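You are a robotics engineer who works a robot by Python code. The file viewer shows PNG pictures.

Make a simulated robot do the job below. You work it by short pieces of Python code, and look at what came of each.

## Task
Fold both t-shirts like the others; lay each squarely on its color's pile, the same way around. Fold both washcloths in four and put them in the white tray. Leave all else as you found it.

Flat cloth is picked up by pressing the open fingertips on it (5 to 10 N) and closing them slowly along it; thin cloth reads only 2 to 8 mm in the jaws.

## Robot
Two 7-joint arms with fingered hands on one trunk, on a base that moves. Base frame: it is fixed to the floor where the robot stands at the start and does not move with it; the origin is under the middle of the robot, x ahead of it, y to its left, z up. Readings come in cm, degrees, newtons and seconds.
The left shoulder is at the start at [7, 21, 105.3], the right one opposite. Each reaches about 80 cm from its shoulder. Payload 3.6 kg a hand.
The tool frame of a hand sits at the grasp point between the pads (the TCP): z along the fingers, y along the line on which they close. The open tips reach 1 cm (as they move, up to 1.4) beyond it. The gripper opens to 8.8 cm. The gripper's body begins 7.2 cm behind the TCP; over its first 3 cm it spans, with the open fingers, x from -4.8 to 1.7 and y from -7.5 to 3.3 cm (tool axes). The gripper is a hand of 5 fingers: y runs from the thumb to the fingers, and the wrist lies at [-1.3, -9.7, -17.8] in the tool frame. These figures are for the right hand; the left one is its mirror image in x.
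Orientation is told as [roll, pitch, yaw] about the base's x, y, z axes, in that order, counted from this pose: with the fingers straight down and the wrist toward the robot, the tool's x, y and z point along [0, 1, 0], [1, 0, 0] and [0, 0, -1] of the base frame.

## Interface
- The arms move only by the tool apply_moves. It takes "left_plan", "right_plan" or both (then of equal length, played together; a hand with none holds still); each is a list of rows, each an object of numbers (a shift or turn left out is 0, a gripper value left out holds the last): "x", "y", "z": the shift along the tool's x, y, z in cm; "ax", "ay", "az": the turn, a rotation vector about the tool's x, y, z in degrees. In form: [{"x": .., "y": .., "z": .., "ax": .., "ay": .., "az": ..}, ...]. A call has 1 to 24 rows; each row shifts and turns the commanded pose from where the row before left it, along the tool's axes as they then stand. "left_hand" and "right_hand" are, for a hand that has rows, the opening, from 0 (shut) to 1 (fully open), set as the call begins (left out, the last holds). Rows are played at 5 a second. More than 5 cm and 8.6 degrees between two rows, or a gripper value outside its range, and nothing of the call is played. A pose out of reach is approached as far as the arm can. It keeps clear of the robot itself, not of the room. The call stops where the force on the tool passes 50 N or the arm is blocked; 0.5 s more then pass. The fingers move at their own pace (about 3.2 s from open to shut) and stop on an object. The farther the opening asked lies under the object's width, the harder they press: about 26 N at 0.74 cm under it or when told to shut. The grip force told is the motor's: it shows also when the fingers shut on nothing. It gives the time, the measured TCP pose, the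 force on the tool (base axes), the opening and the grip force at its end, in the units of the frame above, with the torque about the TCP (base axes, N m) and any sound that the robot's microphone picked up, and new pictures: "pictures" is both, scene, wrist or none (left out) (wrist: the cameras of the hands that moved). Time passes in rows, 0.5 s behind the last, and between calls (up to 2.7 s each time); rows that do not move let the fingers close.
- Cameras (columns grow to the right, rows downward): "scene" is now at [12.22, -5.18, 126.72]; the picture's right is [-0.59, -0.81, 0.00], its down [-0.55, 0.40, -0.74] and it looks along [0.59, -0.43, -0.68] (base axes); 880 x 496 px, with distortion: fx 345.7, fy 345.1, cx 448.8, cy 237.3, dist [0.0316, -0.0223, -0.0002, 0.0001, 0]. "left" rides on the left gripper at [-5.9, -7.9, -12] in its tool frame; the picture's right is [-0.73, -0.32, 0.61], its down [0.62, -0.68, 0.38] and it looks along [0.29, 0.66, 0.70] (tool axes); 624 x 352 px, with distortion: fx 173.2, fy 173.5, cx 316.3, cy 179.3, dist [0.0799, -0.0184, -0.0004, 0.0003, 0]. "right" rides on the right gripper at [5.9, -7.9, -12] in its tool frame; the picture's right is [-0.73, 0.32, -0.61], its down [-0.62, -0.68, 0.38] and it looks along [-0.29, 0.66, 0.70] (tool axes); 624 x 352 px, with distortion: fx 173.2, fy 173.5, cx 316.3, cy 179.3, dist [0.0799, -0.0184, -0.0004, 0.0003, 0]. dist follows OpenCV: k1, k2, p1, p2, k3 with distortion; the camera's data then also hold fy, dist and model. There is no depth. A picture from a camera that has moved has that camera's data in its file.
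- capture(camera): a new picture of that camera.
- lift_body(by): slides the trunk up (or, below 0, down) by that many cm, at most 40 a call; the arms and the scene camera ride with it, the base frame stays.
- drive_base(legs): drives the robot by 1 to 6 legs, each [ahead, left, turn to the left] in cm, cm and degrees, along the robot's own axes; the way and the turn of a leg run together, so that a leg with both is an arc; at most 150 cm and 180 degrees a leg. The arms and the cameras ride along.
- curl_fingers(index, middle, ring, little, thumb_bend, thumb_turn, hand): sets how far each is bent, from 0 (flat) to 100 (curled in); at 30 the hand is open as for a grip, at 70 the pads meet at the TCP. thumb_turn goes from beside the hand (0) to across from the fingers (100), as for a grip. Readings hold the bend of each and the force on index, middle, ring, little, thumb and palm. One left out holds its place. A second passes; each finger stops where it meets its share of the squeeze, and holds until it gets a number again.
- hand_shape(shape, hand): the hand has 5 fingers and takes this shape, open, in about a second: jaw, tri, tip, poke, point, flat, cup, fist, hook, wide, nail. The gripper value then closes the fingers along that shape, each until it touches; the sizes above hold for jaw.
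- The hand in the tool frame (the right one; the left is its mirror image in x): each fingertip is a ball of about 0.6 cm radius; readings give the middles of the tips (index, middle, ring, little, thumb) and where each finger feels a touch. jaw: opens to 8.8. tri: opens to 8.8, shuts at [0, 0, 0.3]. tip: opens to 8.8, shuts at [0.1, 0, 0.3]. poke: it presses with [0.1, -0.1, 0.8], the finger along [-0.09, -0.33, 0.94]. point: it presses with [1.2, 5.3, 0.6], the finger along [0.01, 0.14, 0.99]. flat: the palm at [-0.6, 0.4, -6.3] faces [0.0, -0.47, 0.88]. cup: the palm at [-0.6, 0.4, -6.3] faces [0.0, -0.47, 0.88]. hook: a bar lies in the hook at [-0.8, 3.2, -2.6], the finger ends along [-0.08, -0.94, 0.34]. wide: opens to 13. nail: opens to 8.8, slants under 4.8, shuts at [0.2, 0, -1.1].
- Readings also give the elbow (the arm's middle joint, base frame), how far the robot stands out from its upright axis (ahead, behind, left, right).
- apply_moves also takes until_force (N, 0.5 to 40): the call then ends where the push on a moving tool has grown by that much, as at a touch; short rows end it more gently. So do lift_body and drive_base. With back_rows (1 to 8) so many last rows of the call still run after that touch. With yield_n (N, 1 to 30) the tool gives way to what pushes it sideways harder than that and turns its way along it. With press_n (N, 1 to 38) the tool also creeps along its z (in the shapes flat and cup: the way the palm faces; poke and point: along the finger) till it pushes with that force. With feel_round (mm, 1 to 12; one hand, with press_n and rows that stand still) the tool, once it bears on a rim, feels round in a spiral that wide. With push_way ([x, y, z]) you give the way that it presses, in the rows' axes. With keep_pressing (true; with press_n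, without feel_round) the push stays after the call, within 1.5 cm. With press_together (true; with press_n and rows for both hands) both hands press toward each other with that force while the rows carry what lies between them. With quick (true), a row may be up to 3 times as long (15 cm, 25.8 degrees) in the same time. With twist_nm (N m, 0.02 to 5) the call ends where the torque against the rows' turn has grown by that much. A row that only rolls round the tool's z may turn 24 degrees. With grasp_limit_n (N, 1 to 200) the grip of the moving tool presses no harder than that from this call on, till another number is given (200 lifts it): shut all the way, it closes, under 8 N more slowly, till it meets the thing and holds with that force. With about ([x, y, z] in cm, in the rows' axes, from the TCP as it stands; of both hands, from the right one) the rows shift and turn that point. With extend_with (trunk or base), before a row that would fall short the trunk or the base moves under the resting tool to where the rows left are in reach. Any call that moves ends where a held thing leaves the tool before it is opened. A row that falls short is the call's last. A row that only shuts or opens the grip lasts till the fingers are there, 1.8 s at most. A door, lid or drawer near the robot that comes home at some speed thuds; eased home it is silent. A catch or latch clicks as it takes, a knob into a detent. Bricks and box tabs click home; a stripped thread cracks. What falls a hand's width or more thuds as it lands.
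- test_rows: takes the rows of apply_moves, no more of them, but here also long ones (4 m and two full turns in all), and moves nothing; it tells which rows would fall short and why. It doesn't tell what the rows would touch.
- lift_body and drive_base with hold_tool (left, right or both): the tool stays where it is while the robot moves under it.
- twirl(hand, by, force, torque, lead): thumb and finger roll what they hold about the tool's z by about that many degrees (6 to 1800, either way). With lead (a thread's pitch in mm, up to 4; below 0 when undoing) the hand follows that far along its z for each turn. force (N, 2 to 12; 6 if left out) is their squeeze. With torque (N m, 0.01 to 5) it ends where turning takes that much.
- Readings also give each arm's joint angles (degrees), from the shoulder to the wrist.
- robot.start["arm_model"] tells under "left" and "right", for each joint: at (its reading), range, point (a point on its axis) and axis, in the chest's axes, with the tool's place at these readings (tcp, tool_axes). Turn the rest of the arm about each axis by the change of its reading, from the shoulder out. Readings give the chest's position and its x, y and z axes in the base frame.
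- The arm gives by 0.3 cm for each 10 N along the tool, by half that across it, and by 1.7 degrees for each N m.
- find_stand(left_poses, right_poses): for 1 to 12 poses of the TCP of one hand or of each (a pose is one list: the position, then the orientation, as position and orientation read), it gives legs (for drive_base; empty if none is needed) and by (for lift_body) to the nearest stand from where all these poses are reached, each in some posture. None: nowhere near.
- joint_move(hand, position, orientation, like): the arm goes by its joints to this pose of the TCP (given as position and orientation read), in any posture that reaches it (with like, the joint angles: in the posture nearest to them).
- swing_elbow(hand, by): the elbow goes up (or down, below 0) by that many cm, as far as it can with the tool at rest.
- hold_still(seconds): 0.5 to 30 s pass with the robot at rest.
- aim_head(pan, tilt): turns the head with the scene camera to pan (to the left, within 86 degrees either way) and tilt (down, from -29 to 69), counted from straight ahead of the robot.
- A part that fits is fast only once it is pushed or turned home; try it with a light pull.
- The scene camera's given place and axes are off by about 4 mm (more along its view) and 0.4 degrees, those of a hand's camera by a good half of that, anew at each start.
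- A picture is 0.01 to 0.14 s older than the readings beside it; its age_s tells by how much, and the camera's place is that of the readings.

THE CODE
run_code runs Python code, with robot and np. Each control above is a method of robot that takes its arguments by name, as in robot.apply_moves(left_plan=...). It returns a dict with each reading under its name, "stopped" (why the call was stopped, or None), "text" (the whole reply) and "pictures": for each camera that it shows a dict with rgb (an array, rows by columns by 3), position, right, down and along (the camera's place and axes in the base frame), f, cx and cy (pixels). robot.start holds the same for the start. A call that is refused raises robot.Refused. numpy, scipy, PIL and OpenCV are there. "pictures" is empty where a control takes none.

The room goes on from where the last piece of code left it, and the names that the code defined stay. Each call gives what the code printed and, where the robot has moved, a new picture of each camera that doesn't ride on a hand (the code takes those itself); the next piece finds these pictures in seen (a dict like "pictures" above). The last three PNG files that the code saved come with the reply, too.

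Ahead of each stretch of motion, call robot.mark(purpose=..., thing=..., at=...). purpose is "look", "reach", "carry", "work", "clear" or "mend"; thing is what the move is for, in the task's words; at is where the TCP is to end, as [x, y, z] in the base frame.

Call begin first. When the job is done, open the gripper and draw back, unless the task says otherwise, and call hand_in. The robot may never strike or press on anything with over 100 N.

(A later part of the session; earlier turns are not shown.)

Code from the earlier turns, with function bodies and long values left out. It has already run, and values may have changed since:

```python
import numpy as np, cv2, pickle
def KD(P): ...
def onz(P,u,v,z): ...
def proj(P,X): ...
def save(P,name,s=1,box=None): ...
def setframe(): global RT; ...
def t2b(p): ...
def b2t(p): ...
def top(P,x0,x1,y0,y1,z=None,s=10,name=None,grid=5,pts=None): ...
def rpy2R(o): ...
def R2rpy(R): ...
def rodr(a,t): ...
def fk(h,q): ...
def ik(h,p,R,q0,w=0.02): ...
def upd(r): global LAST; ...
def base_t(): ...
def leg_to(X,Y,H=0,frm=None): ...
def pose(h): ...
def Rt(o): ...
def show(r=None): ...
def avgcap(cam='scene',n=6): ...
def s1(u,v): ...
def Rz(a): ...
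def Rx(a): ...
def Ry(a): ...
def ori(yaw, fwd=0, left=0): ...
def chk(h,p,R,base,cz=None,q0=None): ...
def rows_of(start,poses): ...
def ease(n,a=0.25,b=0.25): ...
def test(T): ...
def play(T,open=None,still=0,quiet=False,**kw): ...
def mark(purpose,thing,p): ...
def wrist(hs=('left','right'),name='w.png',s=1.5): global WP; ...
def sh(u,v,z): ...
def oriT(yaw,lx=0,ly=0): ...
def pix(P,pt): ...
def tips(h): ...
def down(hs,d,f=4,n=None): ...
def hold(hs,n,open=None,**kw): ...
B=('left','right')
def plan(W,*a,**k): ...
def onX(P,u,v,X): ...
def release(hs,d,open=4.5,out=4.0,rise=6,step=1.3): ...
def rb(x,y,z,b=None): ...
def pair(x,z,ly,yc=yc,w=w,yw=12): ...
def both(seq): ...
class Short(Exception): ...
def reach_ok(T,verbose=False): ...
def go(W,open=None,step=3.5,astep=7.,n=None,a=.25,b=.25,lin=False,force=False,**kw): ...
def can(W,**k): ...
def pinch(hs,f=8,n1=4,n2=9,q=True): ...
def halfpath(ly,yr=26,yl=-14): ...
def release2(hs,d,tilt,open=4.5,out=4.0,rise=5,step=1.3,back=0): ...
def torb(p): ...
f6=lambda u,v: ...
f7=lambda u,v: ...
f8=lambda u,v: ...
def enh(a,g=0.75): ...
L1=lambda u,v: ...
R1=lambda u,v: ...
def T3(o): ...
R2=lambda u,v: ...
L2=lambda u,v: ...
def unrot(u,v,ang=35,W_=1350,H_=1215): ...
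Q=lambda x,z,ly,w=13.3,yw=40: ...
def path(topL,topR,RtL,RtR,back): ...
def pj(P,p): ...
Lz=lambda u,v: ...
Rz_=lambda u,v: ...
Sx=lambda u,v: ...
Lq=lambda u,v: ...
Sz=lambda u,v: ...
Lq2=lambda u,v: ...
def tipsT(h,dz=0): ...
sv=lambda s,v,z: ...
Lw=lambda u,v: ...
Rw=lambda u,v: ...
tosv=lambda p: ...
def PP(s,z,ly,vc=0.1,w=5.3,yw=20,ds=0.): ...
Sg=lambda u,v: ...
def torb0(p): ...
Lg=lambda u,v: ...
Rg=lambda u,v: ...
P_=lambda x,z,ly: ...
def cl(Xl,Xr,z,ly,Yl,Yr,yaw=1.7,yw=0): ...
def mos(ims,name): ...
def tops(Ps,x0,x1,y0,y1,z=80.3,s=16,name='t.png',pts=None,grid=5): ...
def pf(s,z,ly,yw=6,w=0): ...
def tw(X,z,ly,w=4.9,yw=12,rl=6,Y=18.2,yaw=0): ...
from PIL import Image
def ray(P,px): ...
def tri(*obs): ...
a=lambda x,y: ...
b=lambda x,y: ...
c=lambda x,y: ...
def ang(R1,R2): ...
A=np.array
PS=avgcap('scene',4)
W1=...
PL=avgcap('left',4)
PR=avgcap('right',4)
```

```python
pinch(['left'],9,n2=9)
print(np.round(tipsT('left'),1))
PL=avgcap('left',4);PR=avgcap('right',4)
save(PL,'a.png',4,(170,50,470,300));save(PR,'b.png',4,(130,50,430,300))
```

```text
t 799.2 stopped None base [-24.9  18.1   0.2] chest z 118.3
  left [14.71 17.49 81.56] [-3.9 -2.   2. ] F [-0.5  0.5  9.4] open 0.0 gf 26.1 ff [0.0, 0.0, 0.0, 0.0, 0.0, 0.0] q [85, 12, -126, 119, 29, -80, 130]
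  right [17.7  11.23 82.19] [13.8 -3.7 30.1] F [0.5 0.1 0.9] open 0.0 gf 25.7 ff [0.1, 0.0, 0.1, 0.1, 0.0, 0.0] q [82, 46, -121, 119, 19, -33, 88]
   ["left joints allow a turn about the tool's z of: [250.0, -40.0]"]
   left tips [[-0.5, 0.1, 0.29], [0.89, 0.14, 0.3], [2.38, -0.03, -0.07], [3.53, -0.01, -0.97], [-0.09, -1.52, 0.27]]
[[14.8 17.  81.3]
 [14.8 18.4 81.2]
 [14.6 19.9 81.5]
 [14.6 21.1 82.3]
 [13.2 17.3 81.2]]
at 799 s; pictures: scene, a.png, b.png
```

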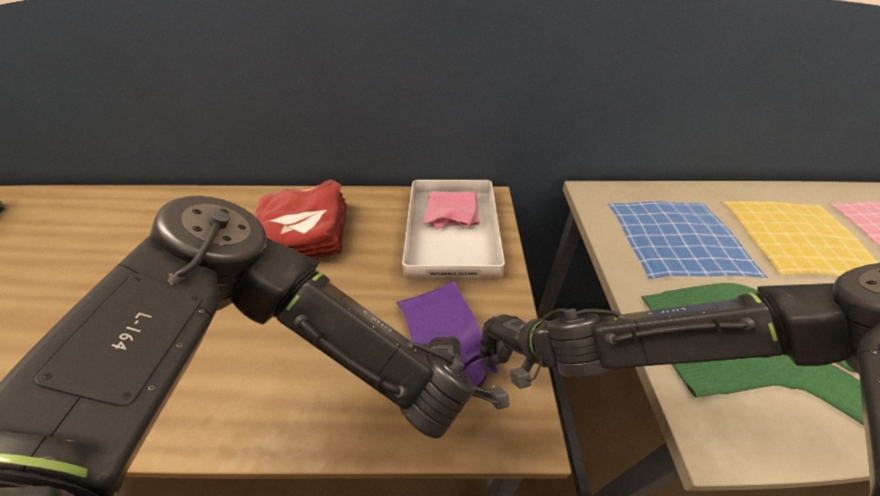

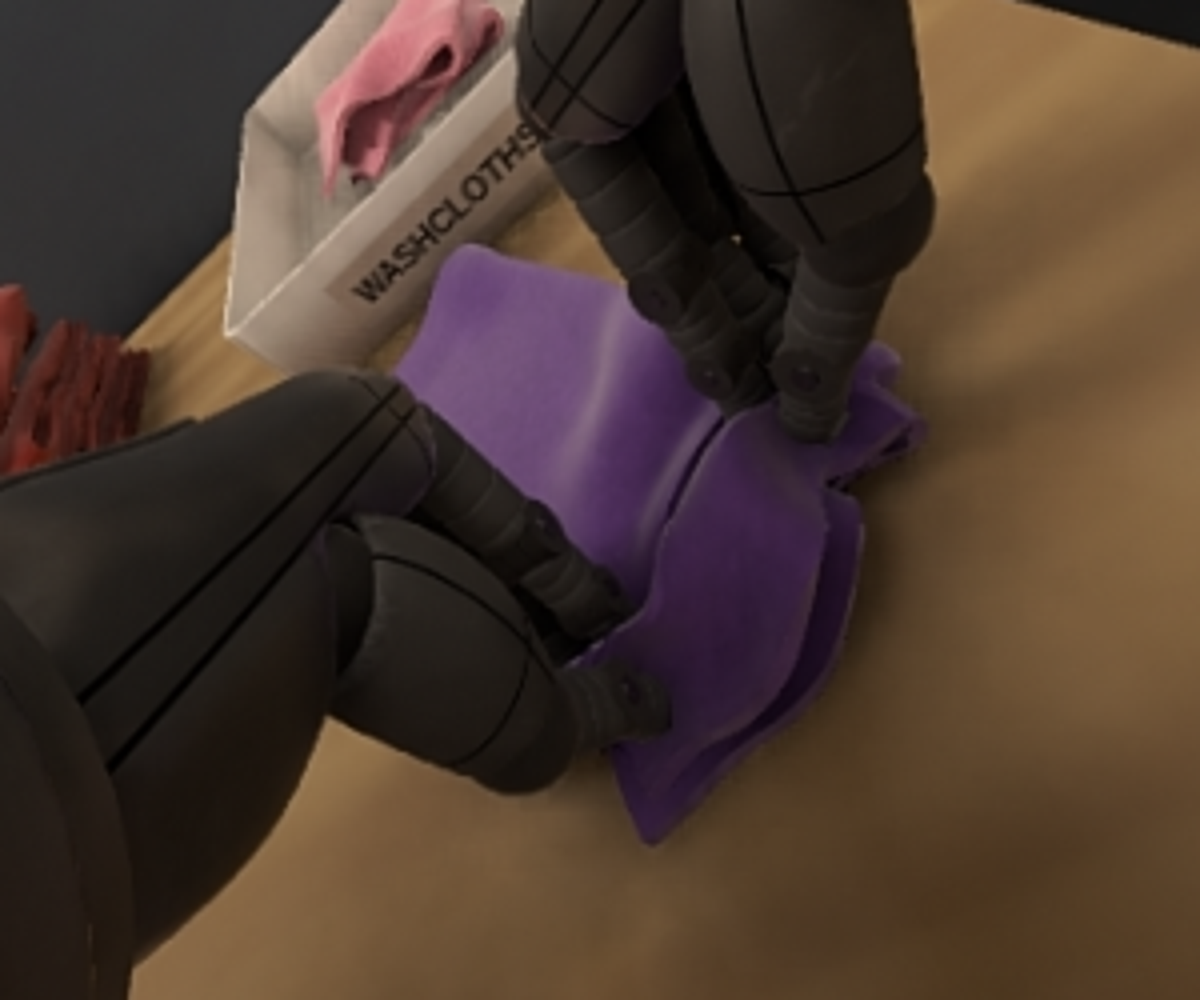

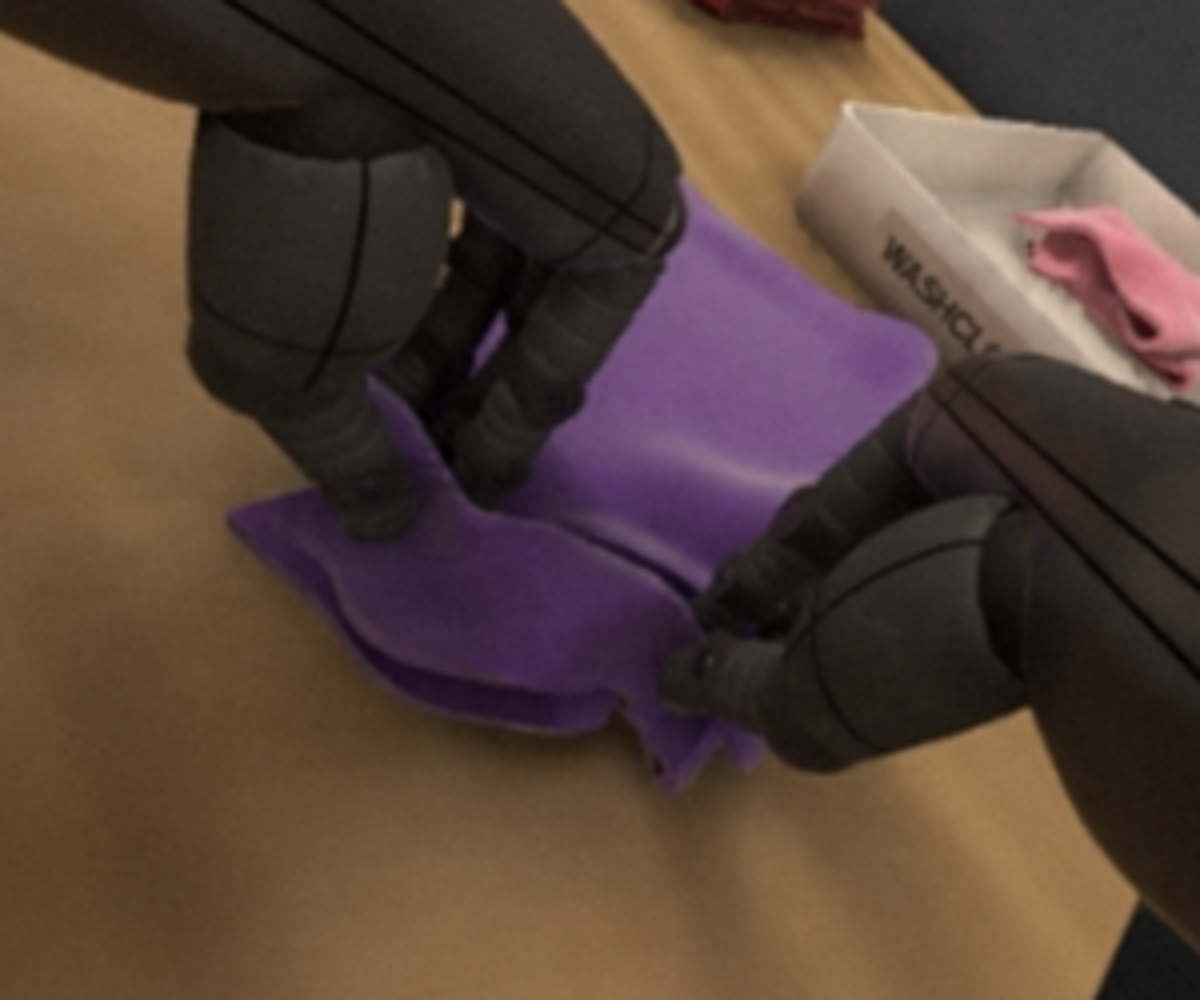

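```python
mark("carry","purple washcloth",(42.8,18.2,84))
W1={'left':[(A([15.4,18.2,84.0]),oriT(-3,-5,3)),(A([18.2,21.0,88.6]),oriT(-17,-8,6))],
    'right':[(A([17.7,11.5,84.6]),oriT(26,13.5,4)),(A([18.2,13.7,89.2]),oriT(13,12,6))]}
r=go(W1,step=1.4,astep=4)
PL=avgcap('left',4);PR=avgcap('right',4);PS=avgcap('scene',4)
save(PL,'a.png',4,(170,50,470,300));save(PR,'b.png',4,(130,50,430,300));save(PS,'c.png',6,(370,240,530,410))
```

```text
t 801.4 stopped None base [-24.9  18.1   0.2] chest z 118.75
  left [18.15 21.04 88.27] [ -8.  -6. -16.] F [0.  0.1 0.3] open 0.0 gf 26.0 ff [0.0, 0.0, 0.0, 0.1, 0.0, 0.1] q [96, 30, -127, 127, 21, -59, 113]
  right [18.18 13.77 89.21] [11.9 -6.1 11.9] F [ 0.9  0.2 -0.2] open 0.0 gf 26.0 ff [0.1, 0.1, 0.0, 0.1, 0.1, 0.0] q [84, 42, -113, 130, 21, -62, 104]
   ["left joints allow a turn about the tool's z of: [360.0, -80.0]", "right joints allow a turn about the tool's z of: [80.0, -350.0]"]
at 801 s; pictures: scene, a.png, b.png, c.png
```

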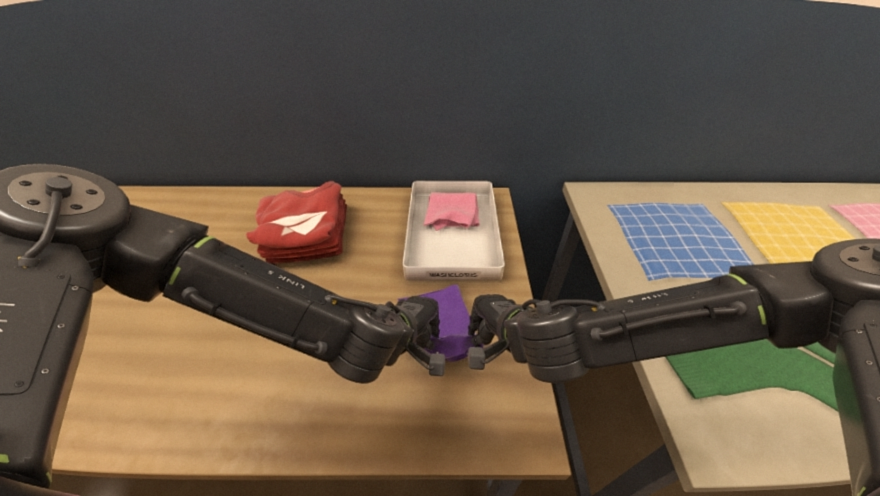

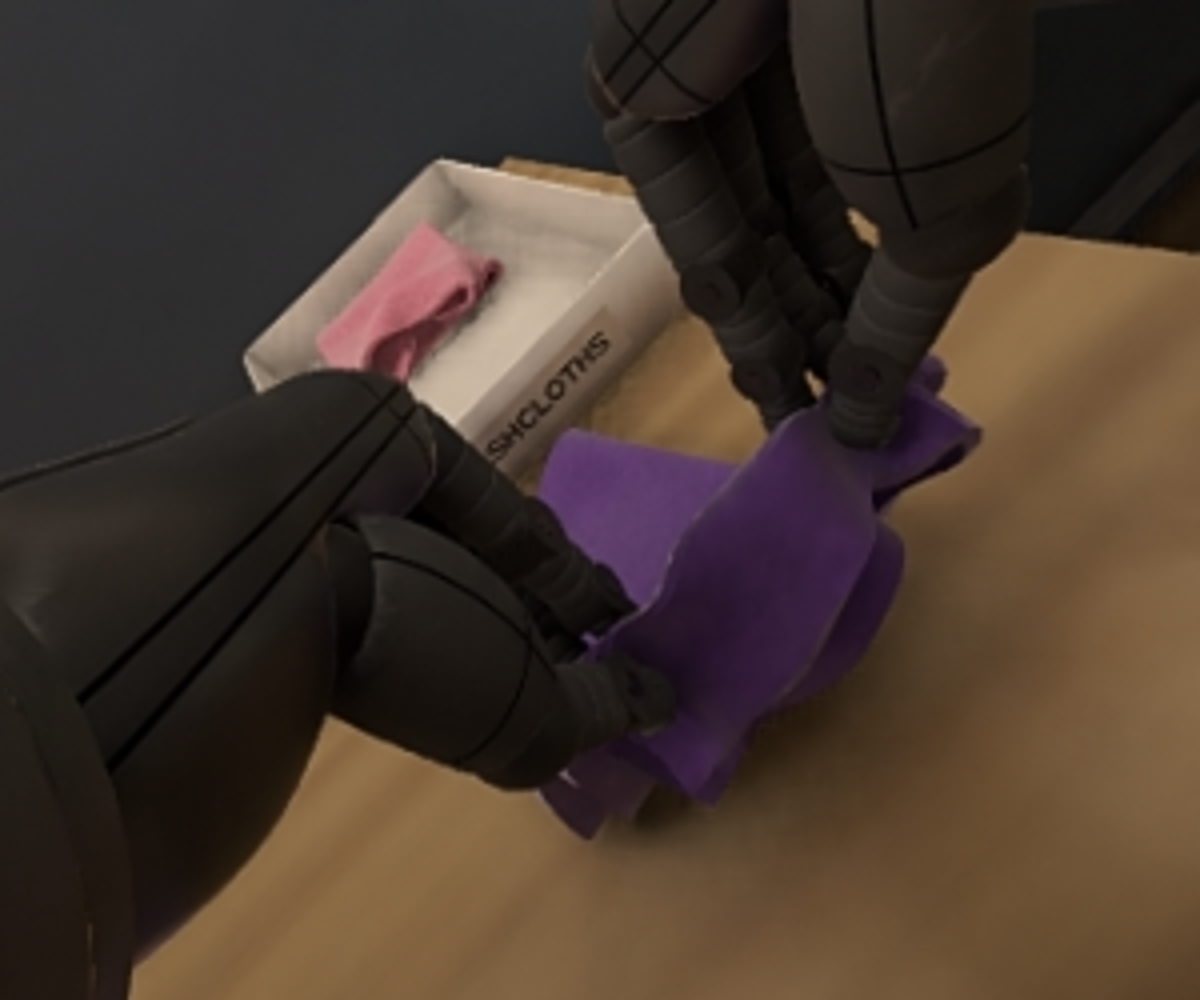

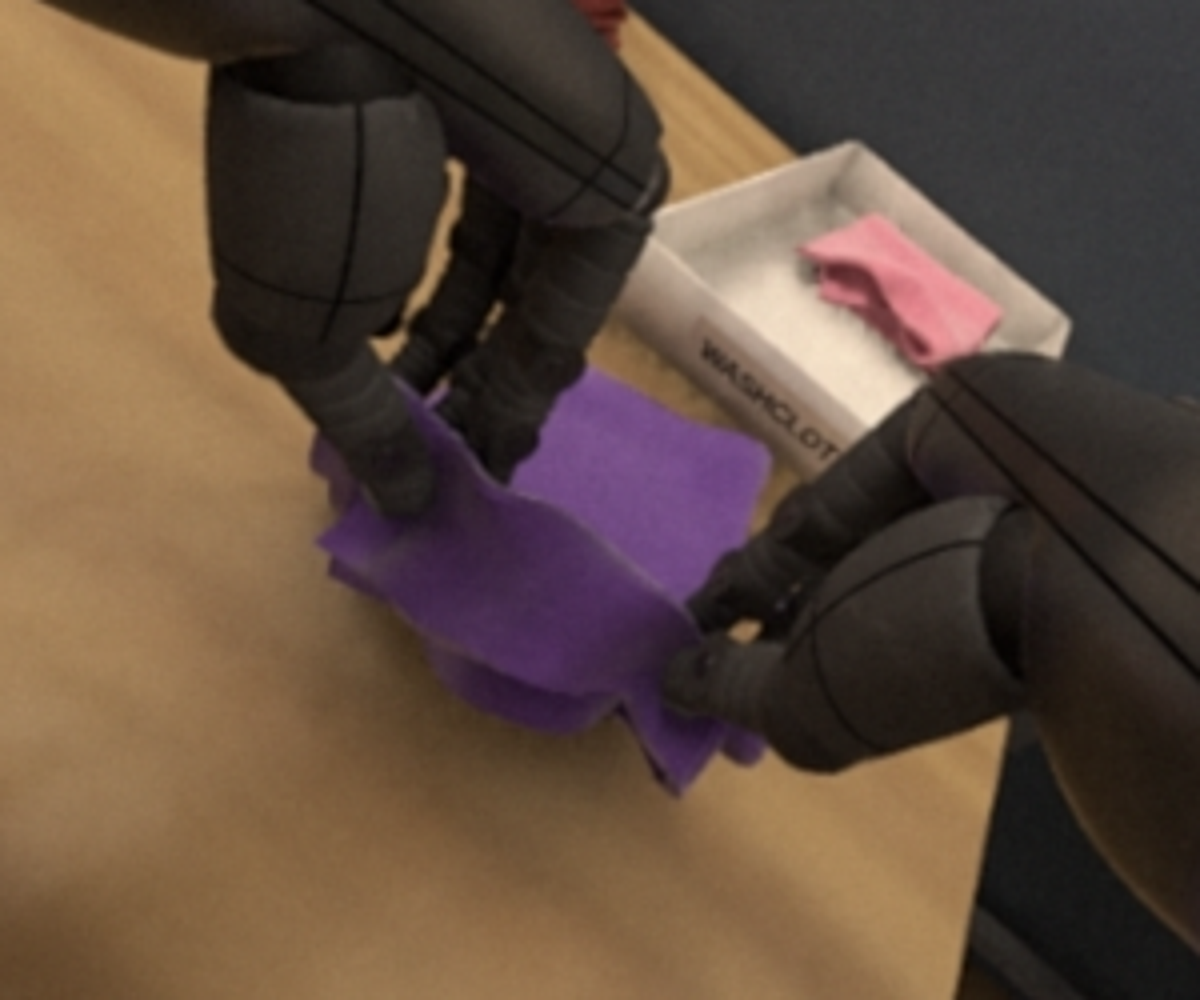

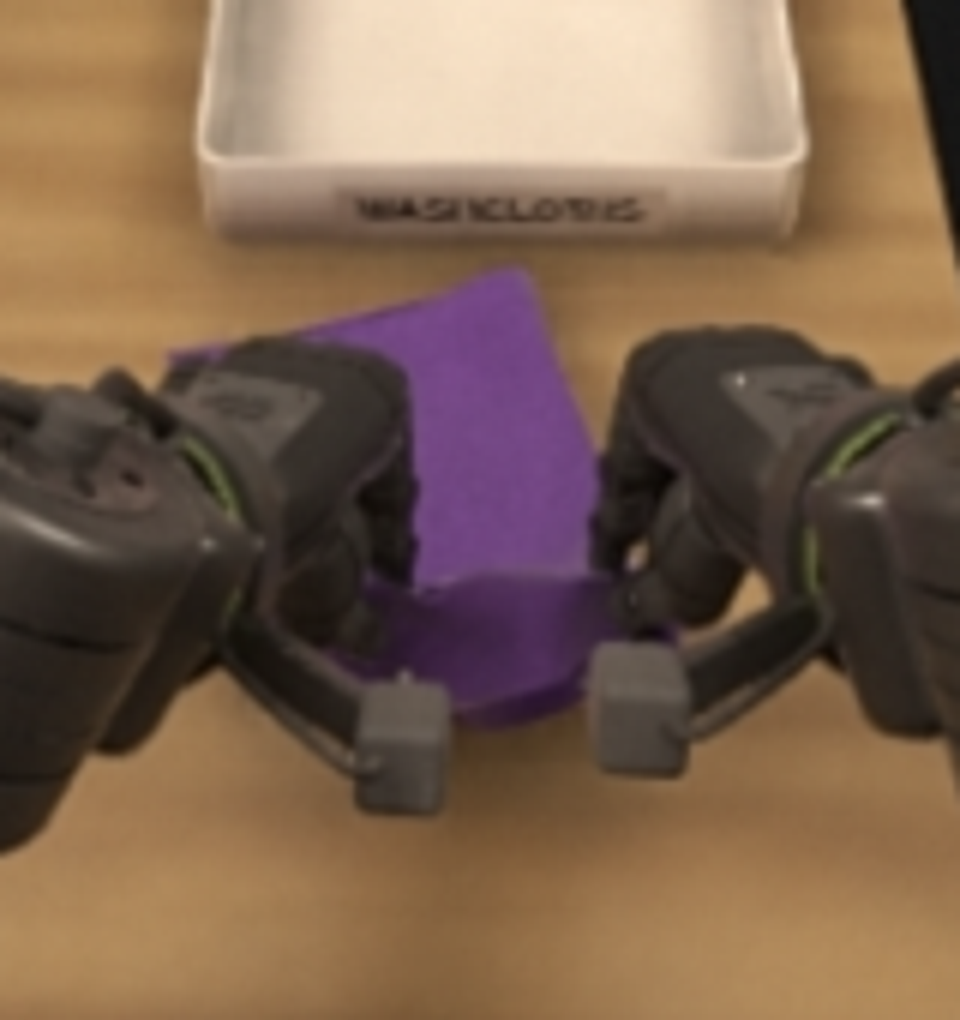

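```python
def t2(X,z,ly,sep=7.5,dz=0.8,dx=0,Y=18.0,yl=-14,yr=12,rl=8,rr=10):
    return {'left':(A([X+dx/2,Y+sep/2,z-dz/2]),oriT(yl,-rl,ly)),'right':(A([X-dx/2,Y-sep/2,z+dz/2]),oriT(yr,rr,ly))}
def bo(seq): return {h:[s[h] for s in seq] for h in B}
W=bo([t2(22,96,8,7.4),t2(26.5,104.5,11)])
r=go(W,step=2.2)
PL=avgcap('left',4);PR=avgcap('right',4);PS=avgcap('scene',4)
save(PL,'a.png',4,(170,90,470,340));save(PR,'b.png',4,(130,90,430,340));save(PS,'c.png',5,(350,170,550,400))
```

```text
t 804.2 stopped None base [-24.9  18.1   0.2] chest z 118.69
  left [ 26.49  21.7  104.13] [ -8.1 -10.9 -12.5] F [-1.1  0.2  0.2] open 0.0 gf 26.1 ff [0.0, 0.0, 0.0, 0.0, 0.0, 0.0] q [118, 33, -120, 121, 50, -51, 98]
  right [ 26.53  14.26 104.83] [  9.9 -10.6  10.1] F [1.  0.6 0.2] open 0.0 gf 26.3 ff [0.1, 0.1, 0.0, 0.0, 0.1, 0.0] q [104, 40, -103, 122, 50, -62, 89]
   ["left joints allow a turn about the tool's z of: [40.0, -50.0]", "right joints allow a turn about the tool's z of: [130.0, -40.0]"]
at 804 s; pictures: scene, a.png, b.png, c.png
```

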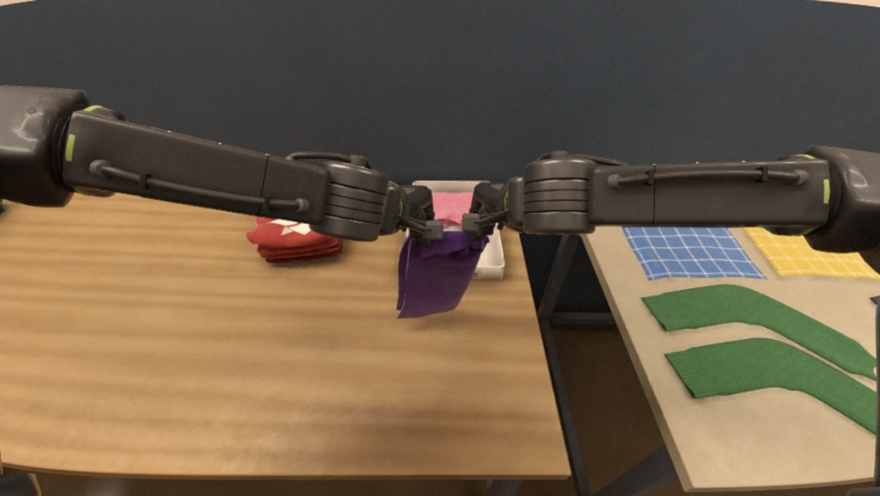

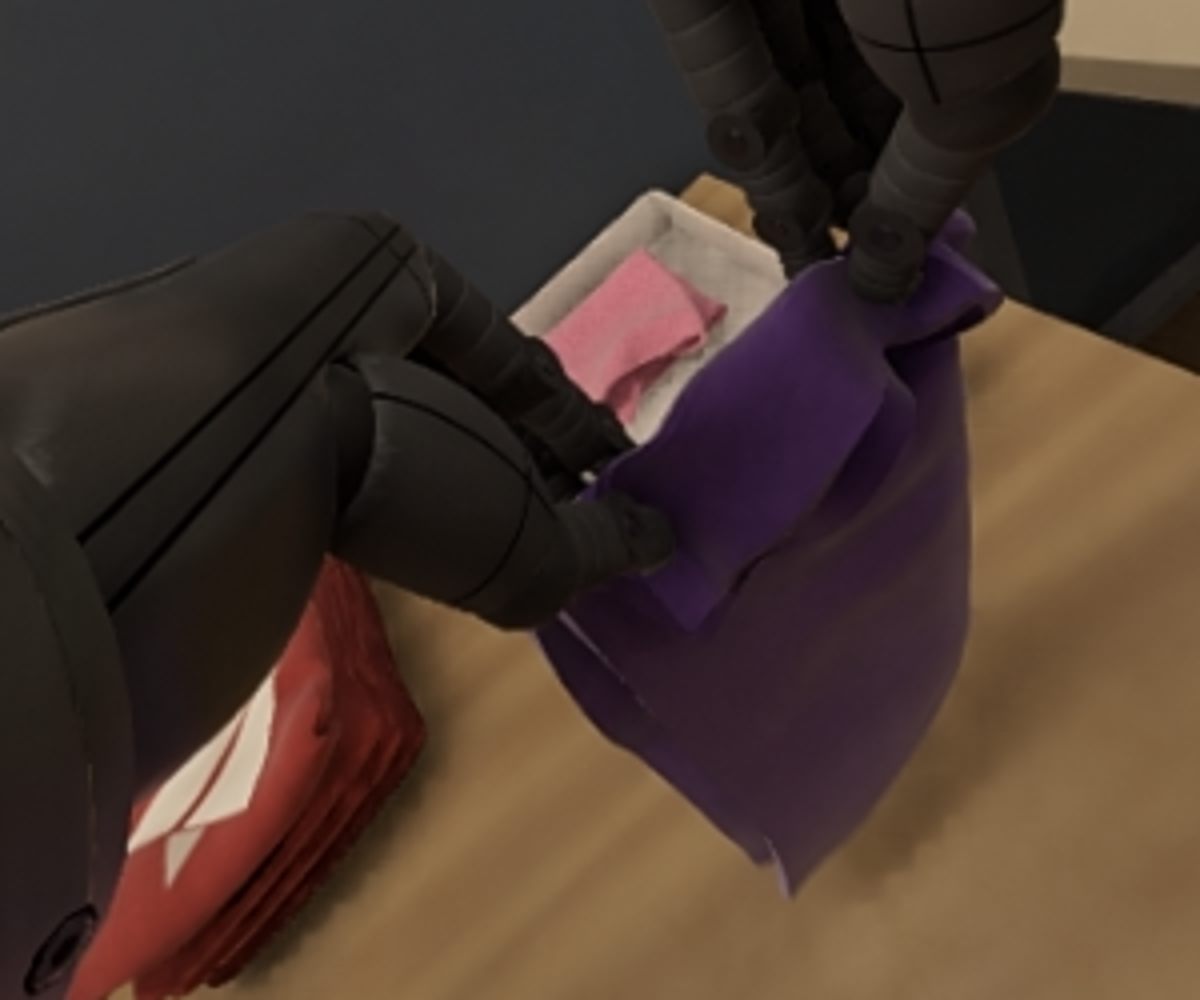

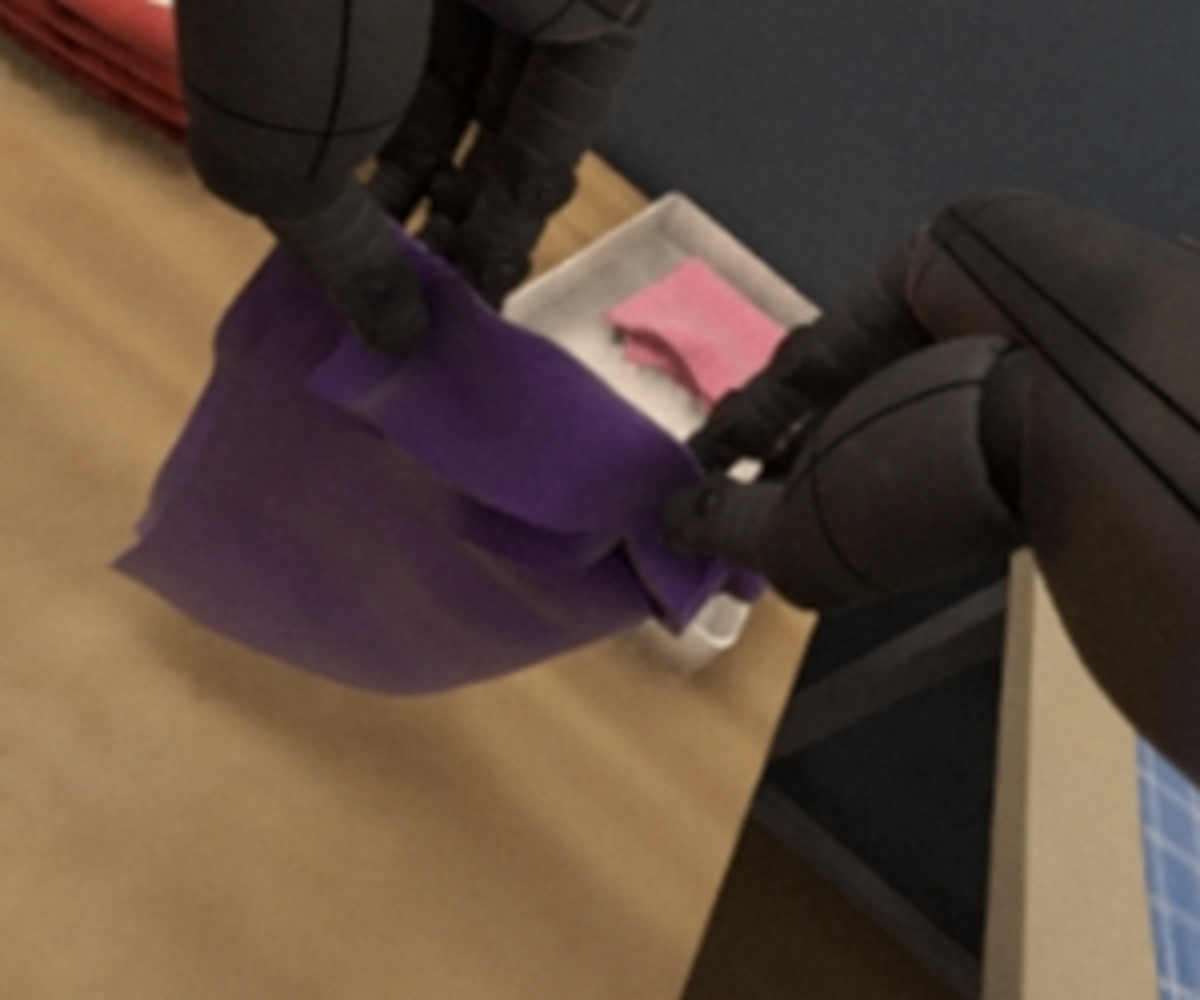

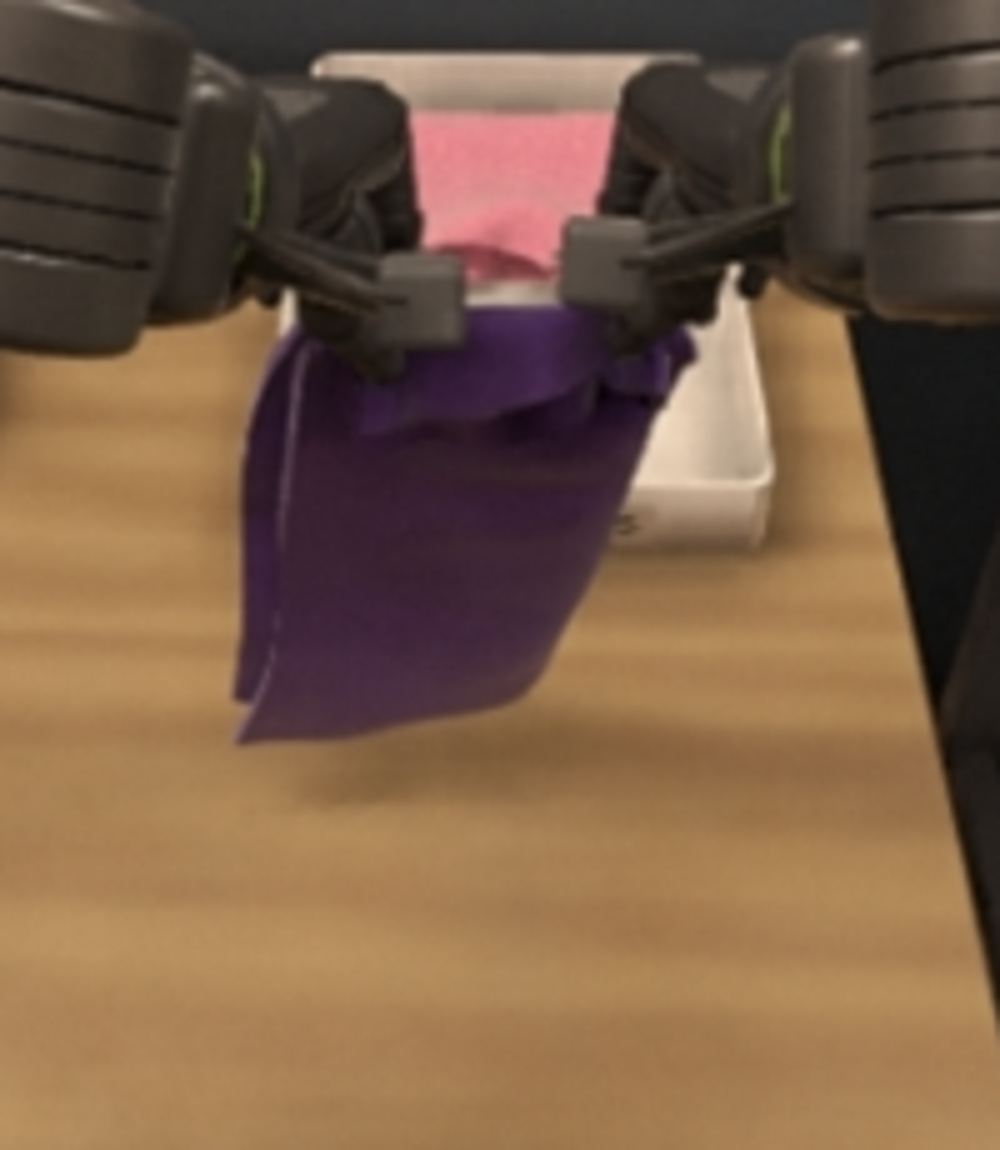

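```python
a=lambda x,y:(170+x/4,90+y/4); b=lambda x,y:(130+x/4,90+y/4); c=lambda x,y:(350+x/5,170+y/5)
print('bot left L',tri((PL,a(788,896)),(PR,b(112,566)),(PS,c(237,744))))
print('bot left T',tri((PL,a(757,862)),(PR,b(136,528)),(PS,c(235,698))))
print('bot right',tri((PL,a(968,625)),(PR,b(410,693)),(PS,c(525,697))))
print('top left corner',tri((PL,a(690,630)),(PR,b(305,383)),(PS,c(360,432))))
print('top spine corner',tri((PL,a(1003,295)),(PR,b(680,635))))
# guide lines
im=Image.fromarray(np.asarray(PS['rgb']).astype(np.uint8)).crop((350,170,550,400)).resize((1000,1150),Image.BICUBIC)
from PIL import ImageDraw
d=ImageDraw.Draw(im)
for Y in (12,18.2,25):
    pts=[pj(PS,[26.5,Y,z]) for z in (104,82)]
    d.line([((p[0]-350)*5,(p[1]-170)*5) for p in pts],fill='yellow')
im.save('c.png')
```

```text
bot left L (array([25. , 28.1, 83.5]), array([0.26, 0.21, 0.1 ]))
bot left T (array([25.6, 28. , 85.5]), array([0.29, 0.23, 0.1 ]))
bot right (array([27.4, 16.8, 83.5]), array([0.75, 0.28, 0.49]))
top left corner (array([ 23.9,  22.3, 102. ]), array([0.12, 0.09, 0.08]))
top spine corner (array([ 24. ,  13.2, 103.2]), array([0.02, 0.02]))
at 804 s; pictures: c.png
```

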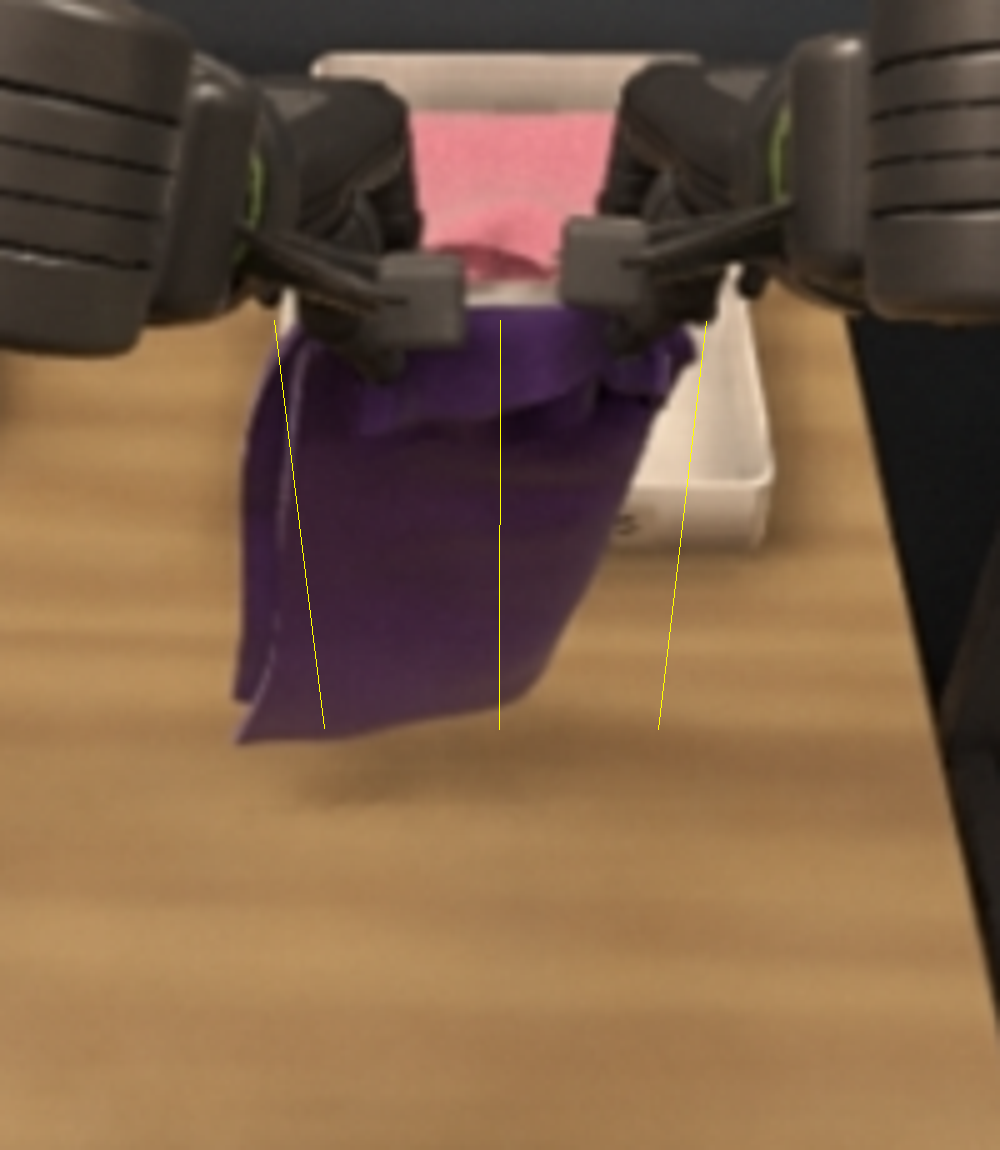

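```python
W=bo([t2(34,104.5,15,dz=2.0,Y=17.8),t2(44,101,24,dz=1.9,dx=-0.6,Y=17.8),t2(50,95,33,dz=1.6,dx=-1.1,Y=17.8)])
r=go(W,step=2.0)
def pics():
    global PL,PR,PS
    PL=avgcap('left',4);PR=avgcap('right',4);PS=avgcap('scene',5)
    save(PL,'a.png',4,(190,100,490,350));save(PR,'b.png',4,(110,100,410,350));save(PS,'c.png',7,(385,165,525,305))
pics()
```

```text
t 810.9 stopped None base [-24.9  18.1   0.2] chest z 118.61
  left [49.36 21.52 94.24] [ -9.3 -32.5  -9.2] F [-0.7 -0.8  0.9] open 0.0 gf 25.9 ff [0.0, 0.1, 0.1, 0.0, 0.1, 0.0] q [83, 18, -108, 64, 6, -28, 106]
  right [50.52 13.98 95.91] [ 11.9 -32.6   5.3] F [1.8 2.4 0.3] open 0.0 gf 26.1 ff [0.0, 0.1, 0.0, 0.0, 0.0, 0.0] q [79, 20, -96, 64, 10, -29, 94]
   ["left joints allow a turn about the tool's z of: [60.0, -50.0]", "right joints allow a turn about the tool's z of: [80.0, -60.0]"]
at 811 s; pictures: scene, a.png, b.png, c.png
```

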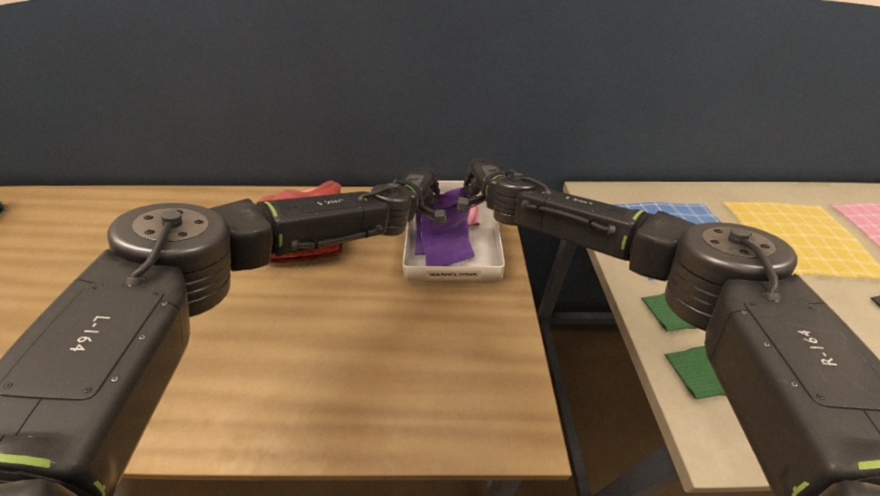

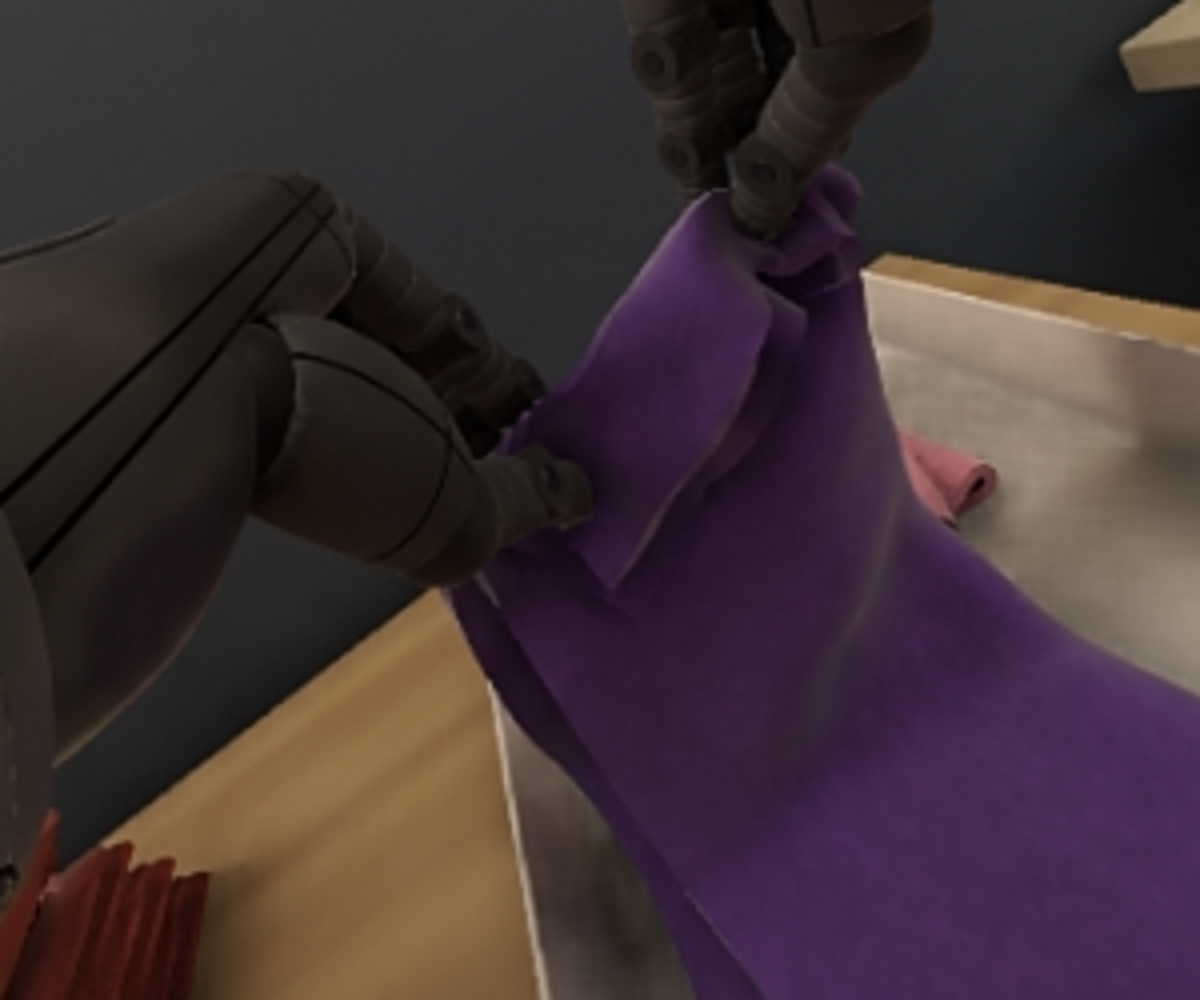

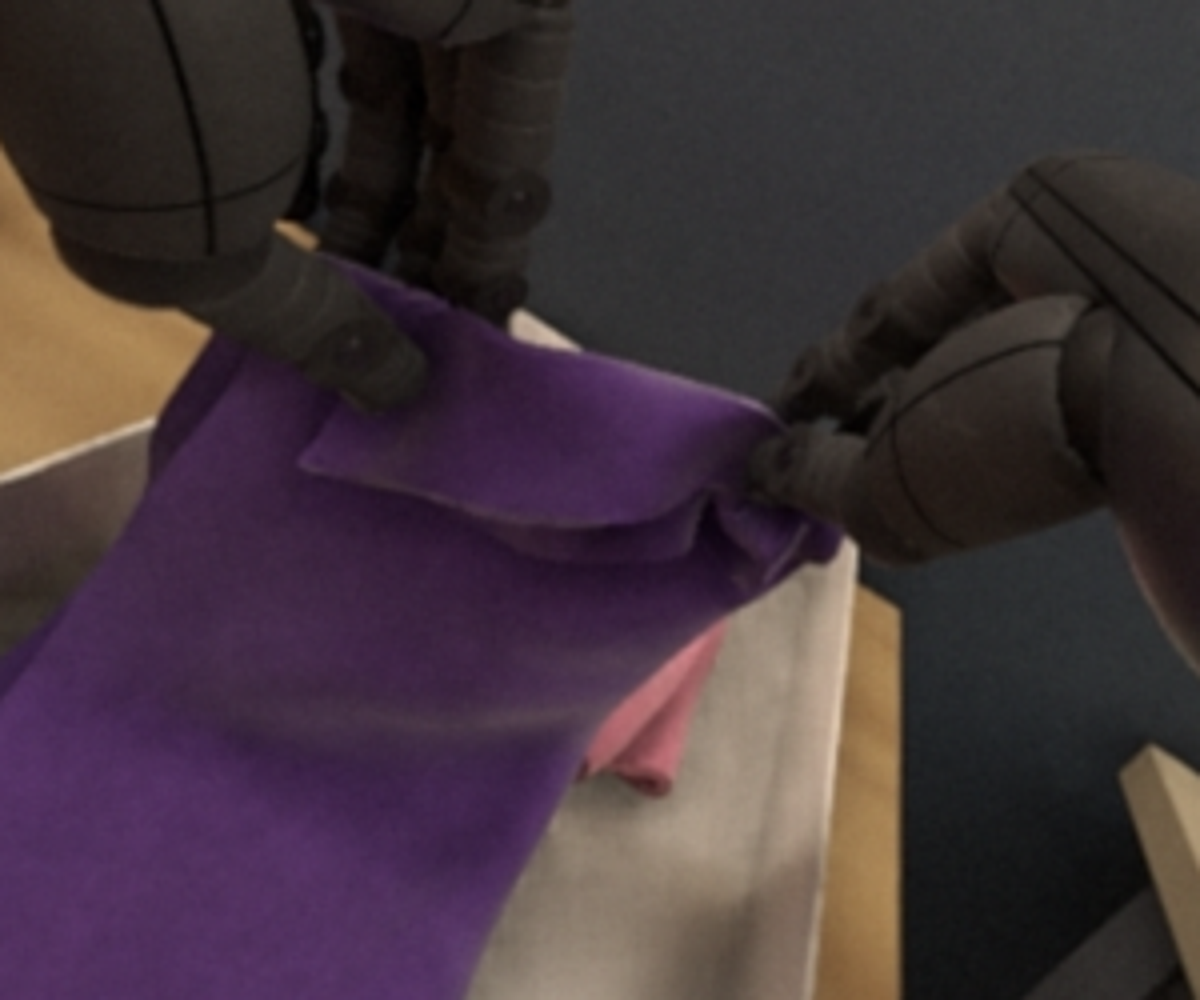

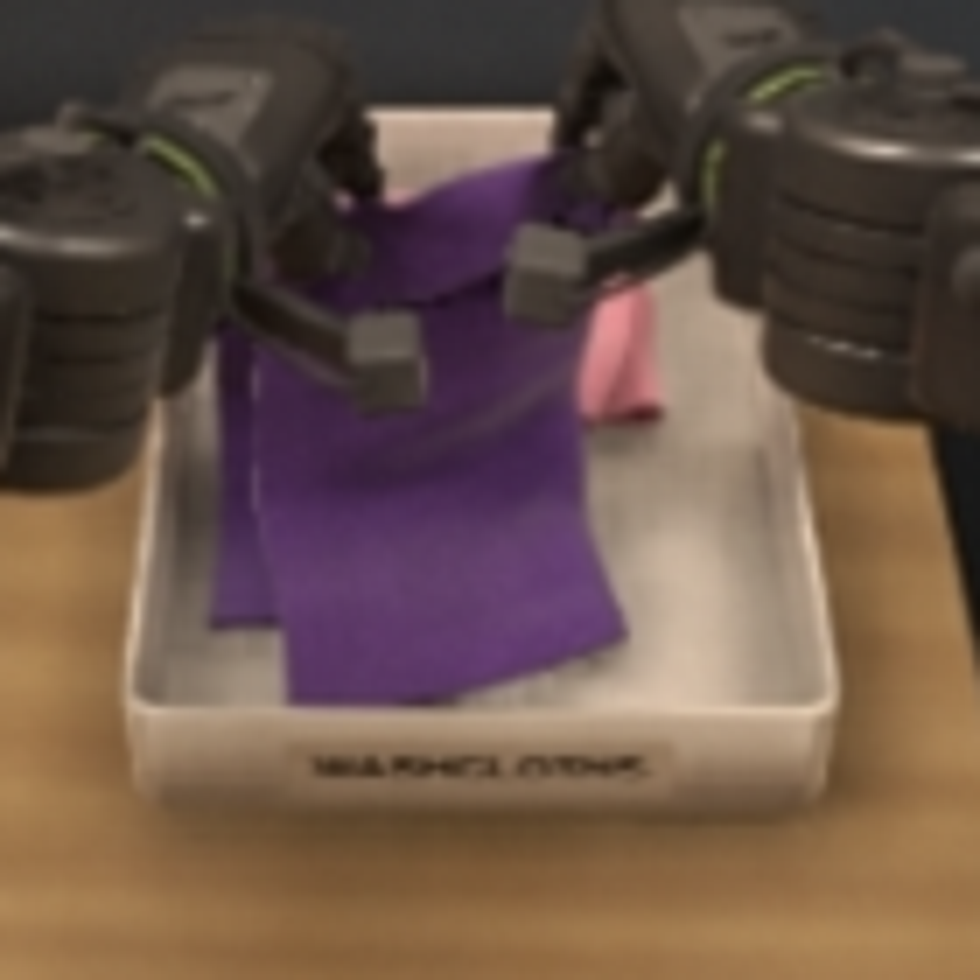

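```python
save(PL,'a.png',2.5);save(PR,'b.png',2.5)
tops([PS,PL,PR],33,58,6,31,z=81.0,s=24)
```

```text
at 811 s; pictures: a.png, b.png, t.png
```

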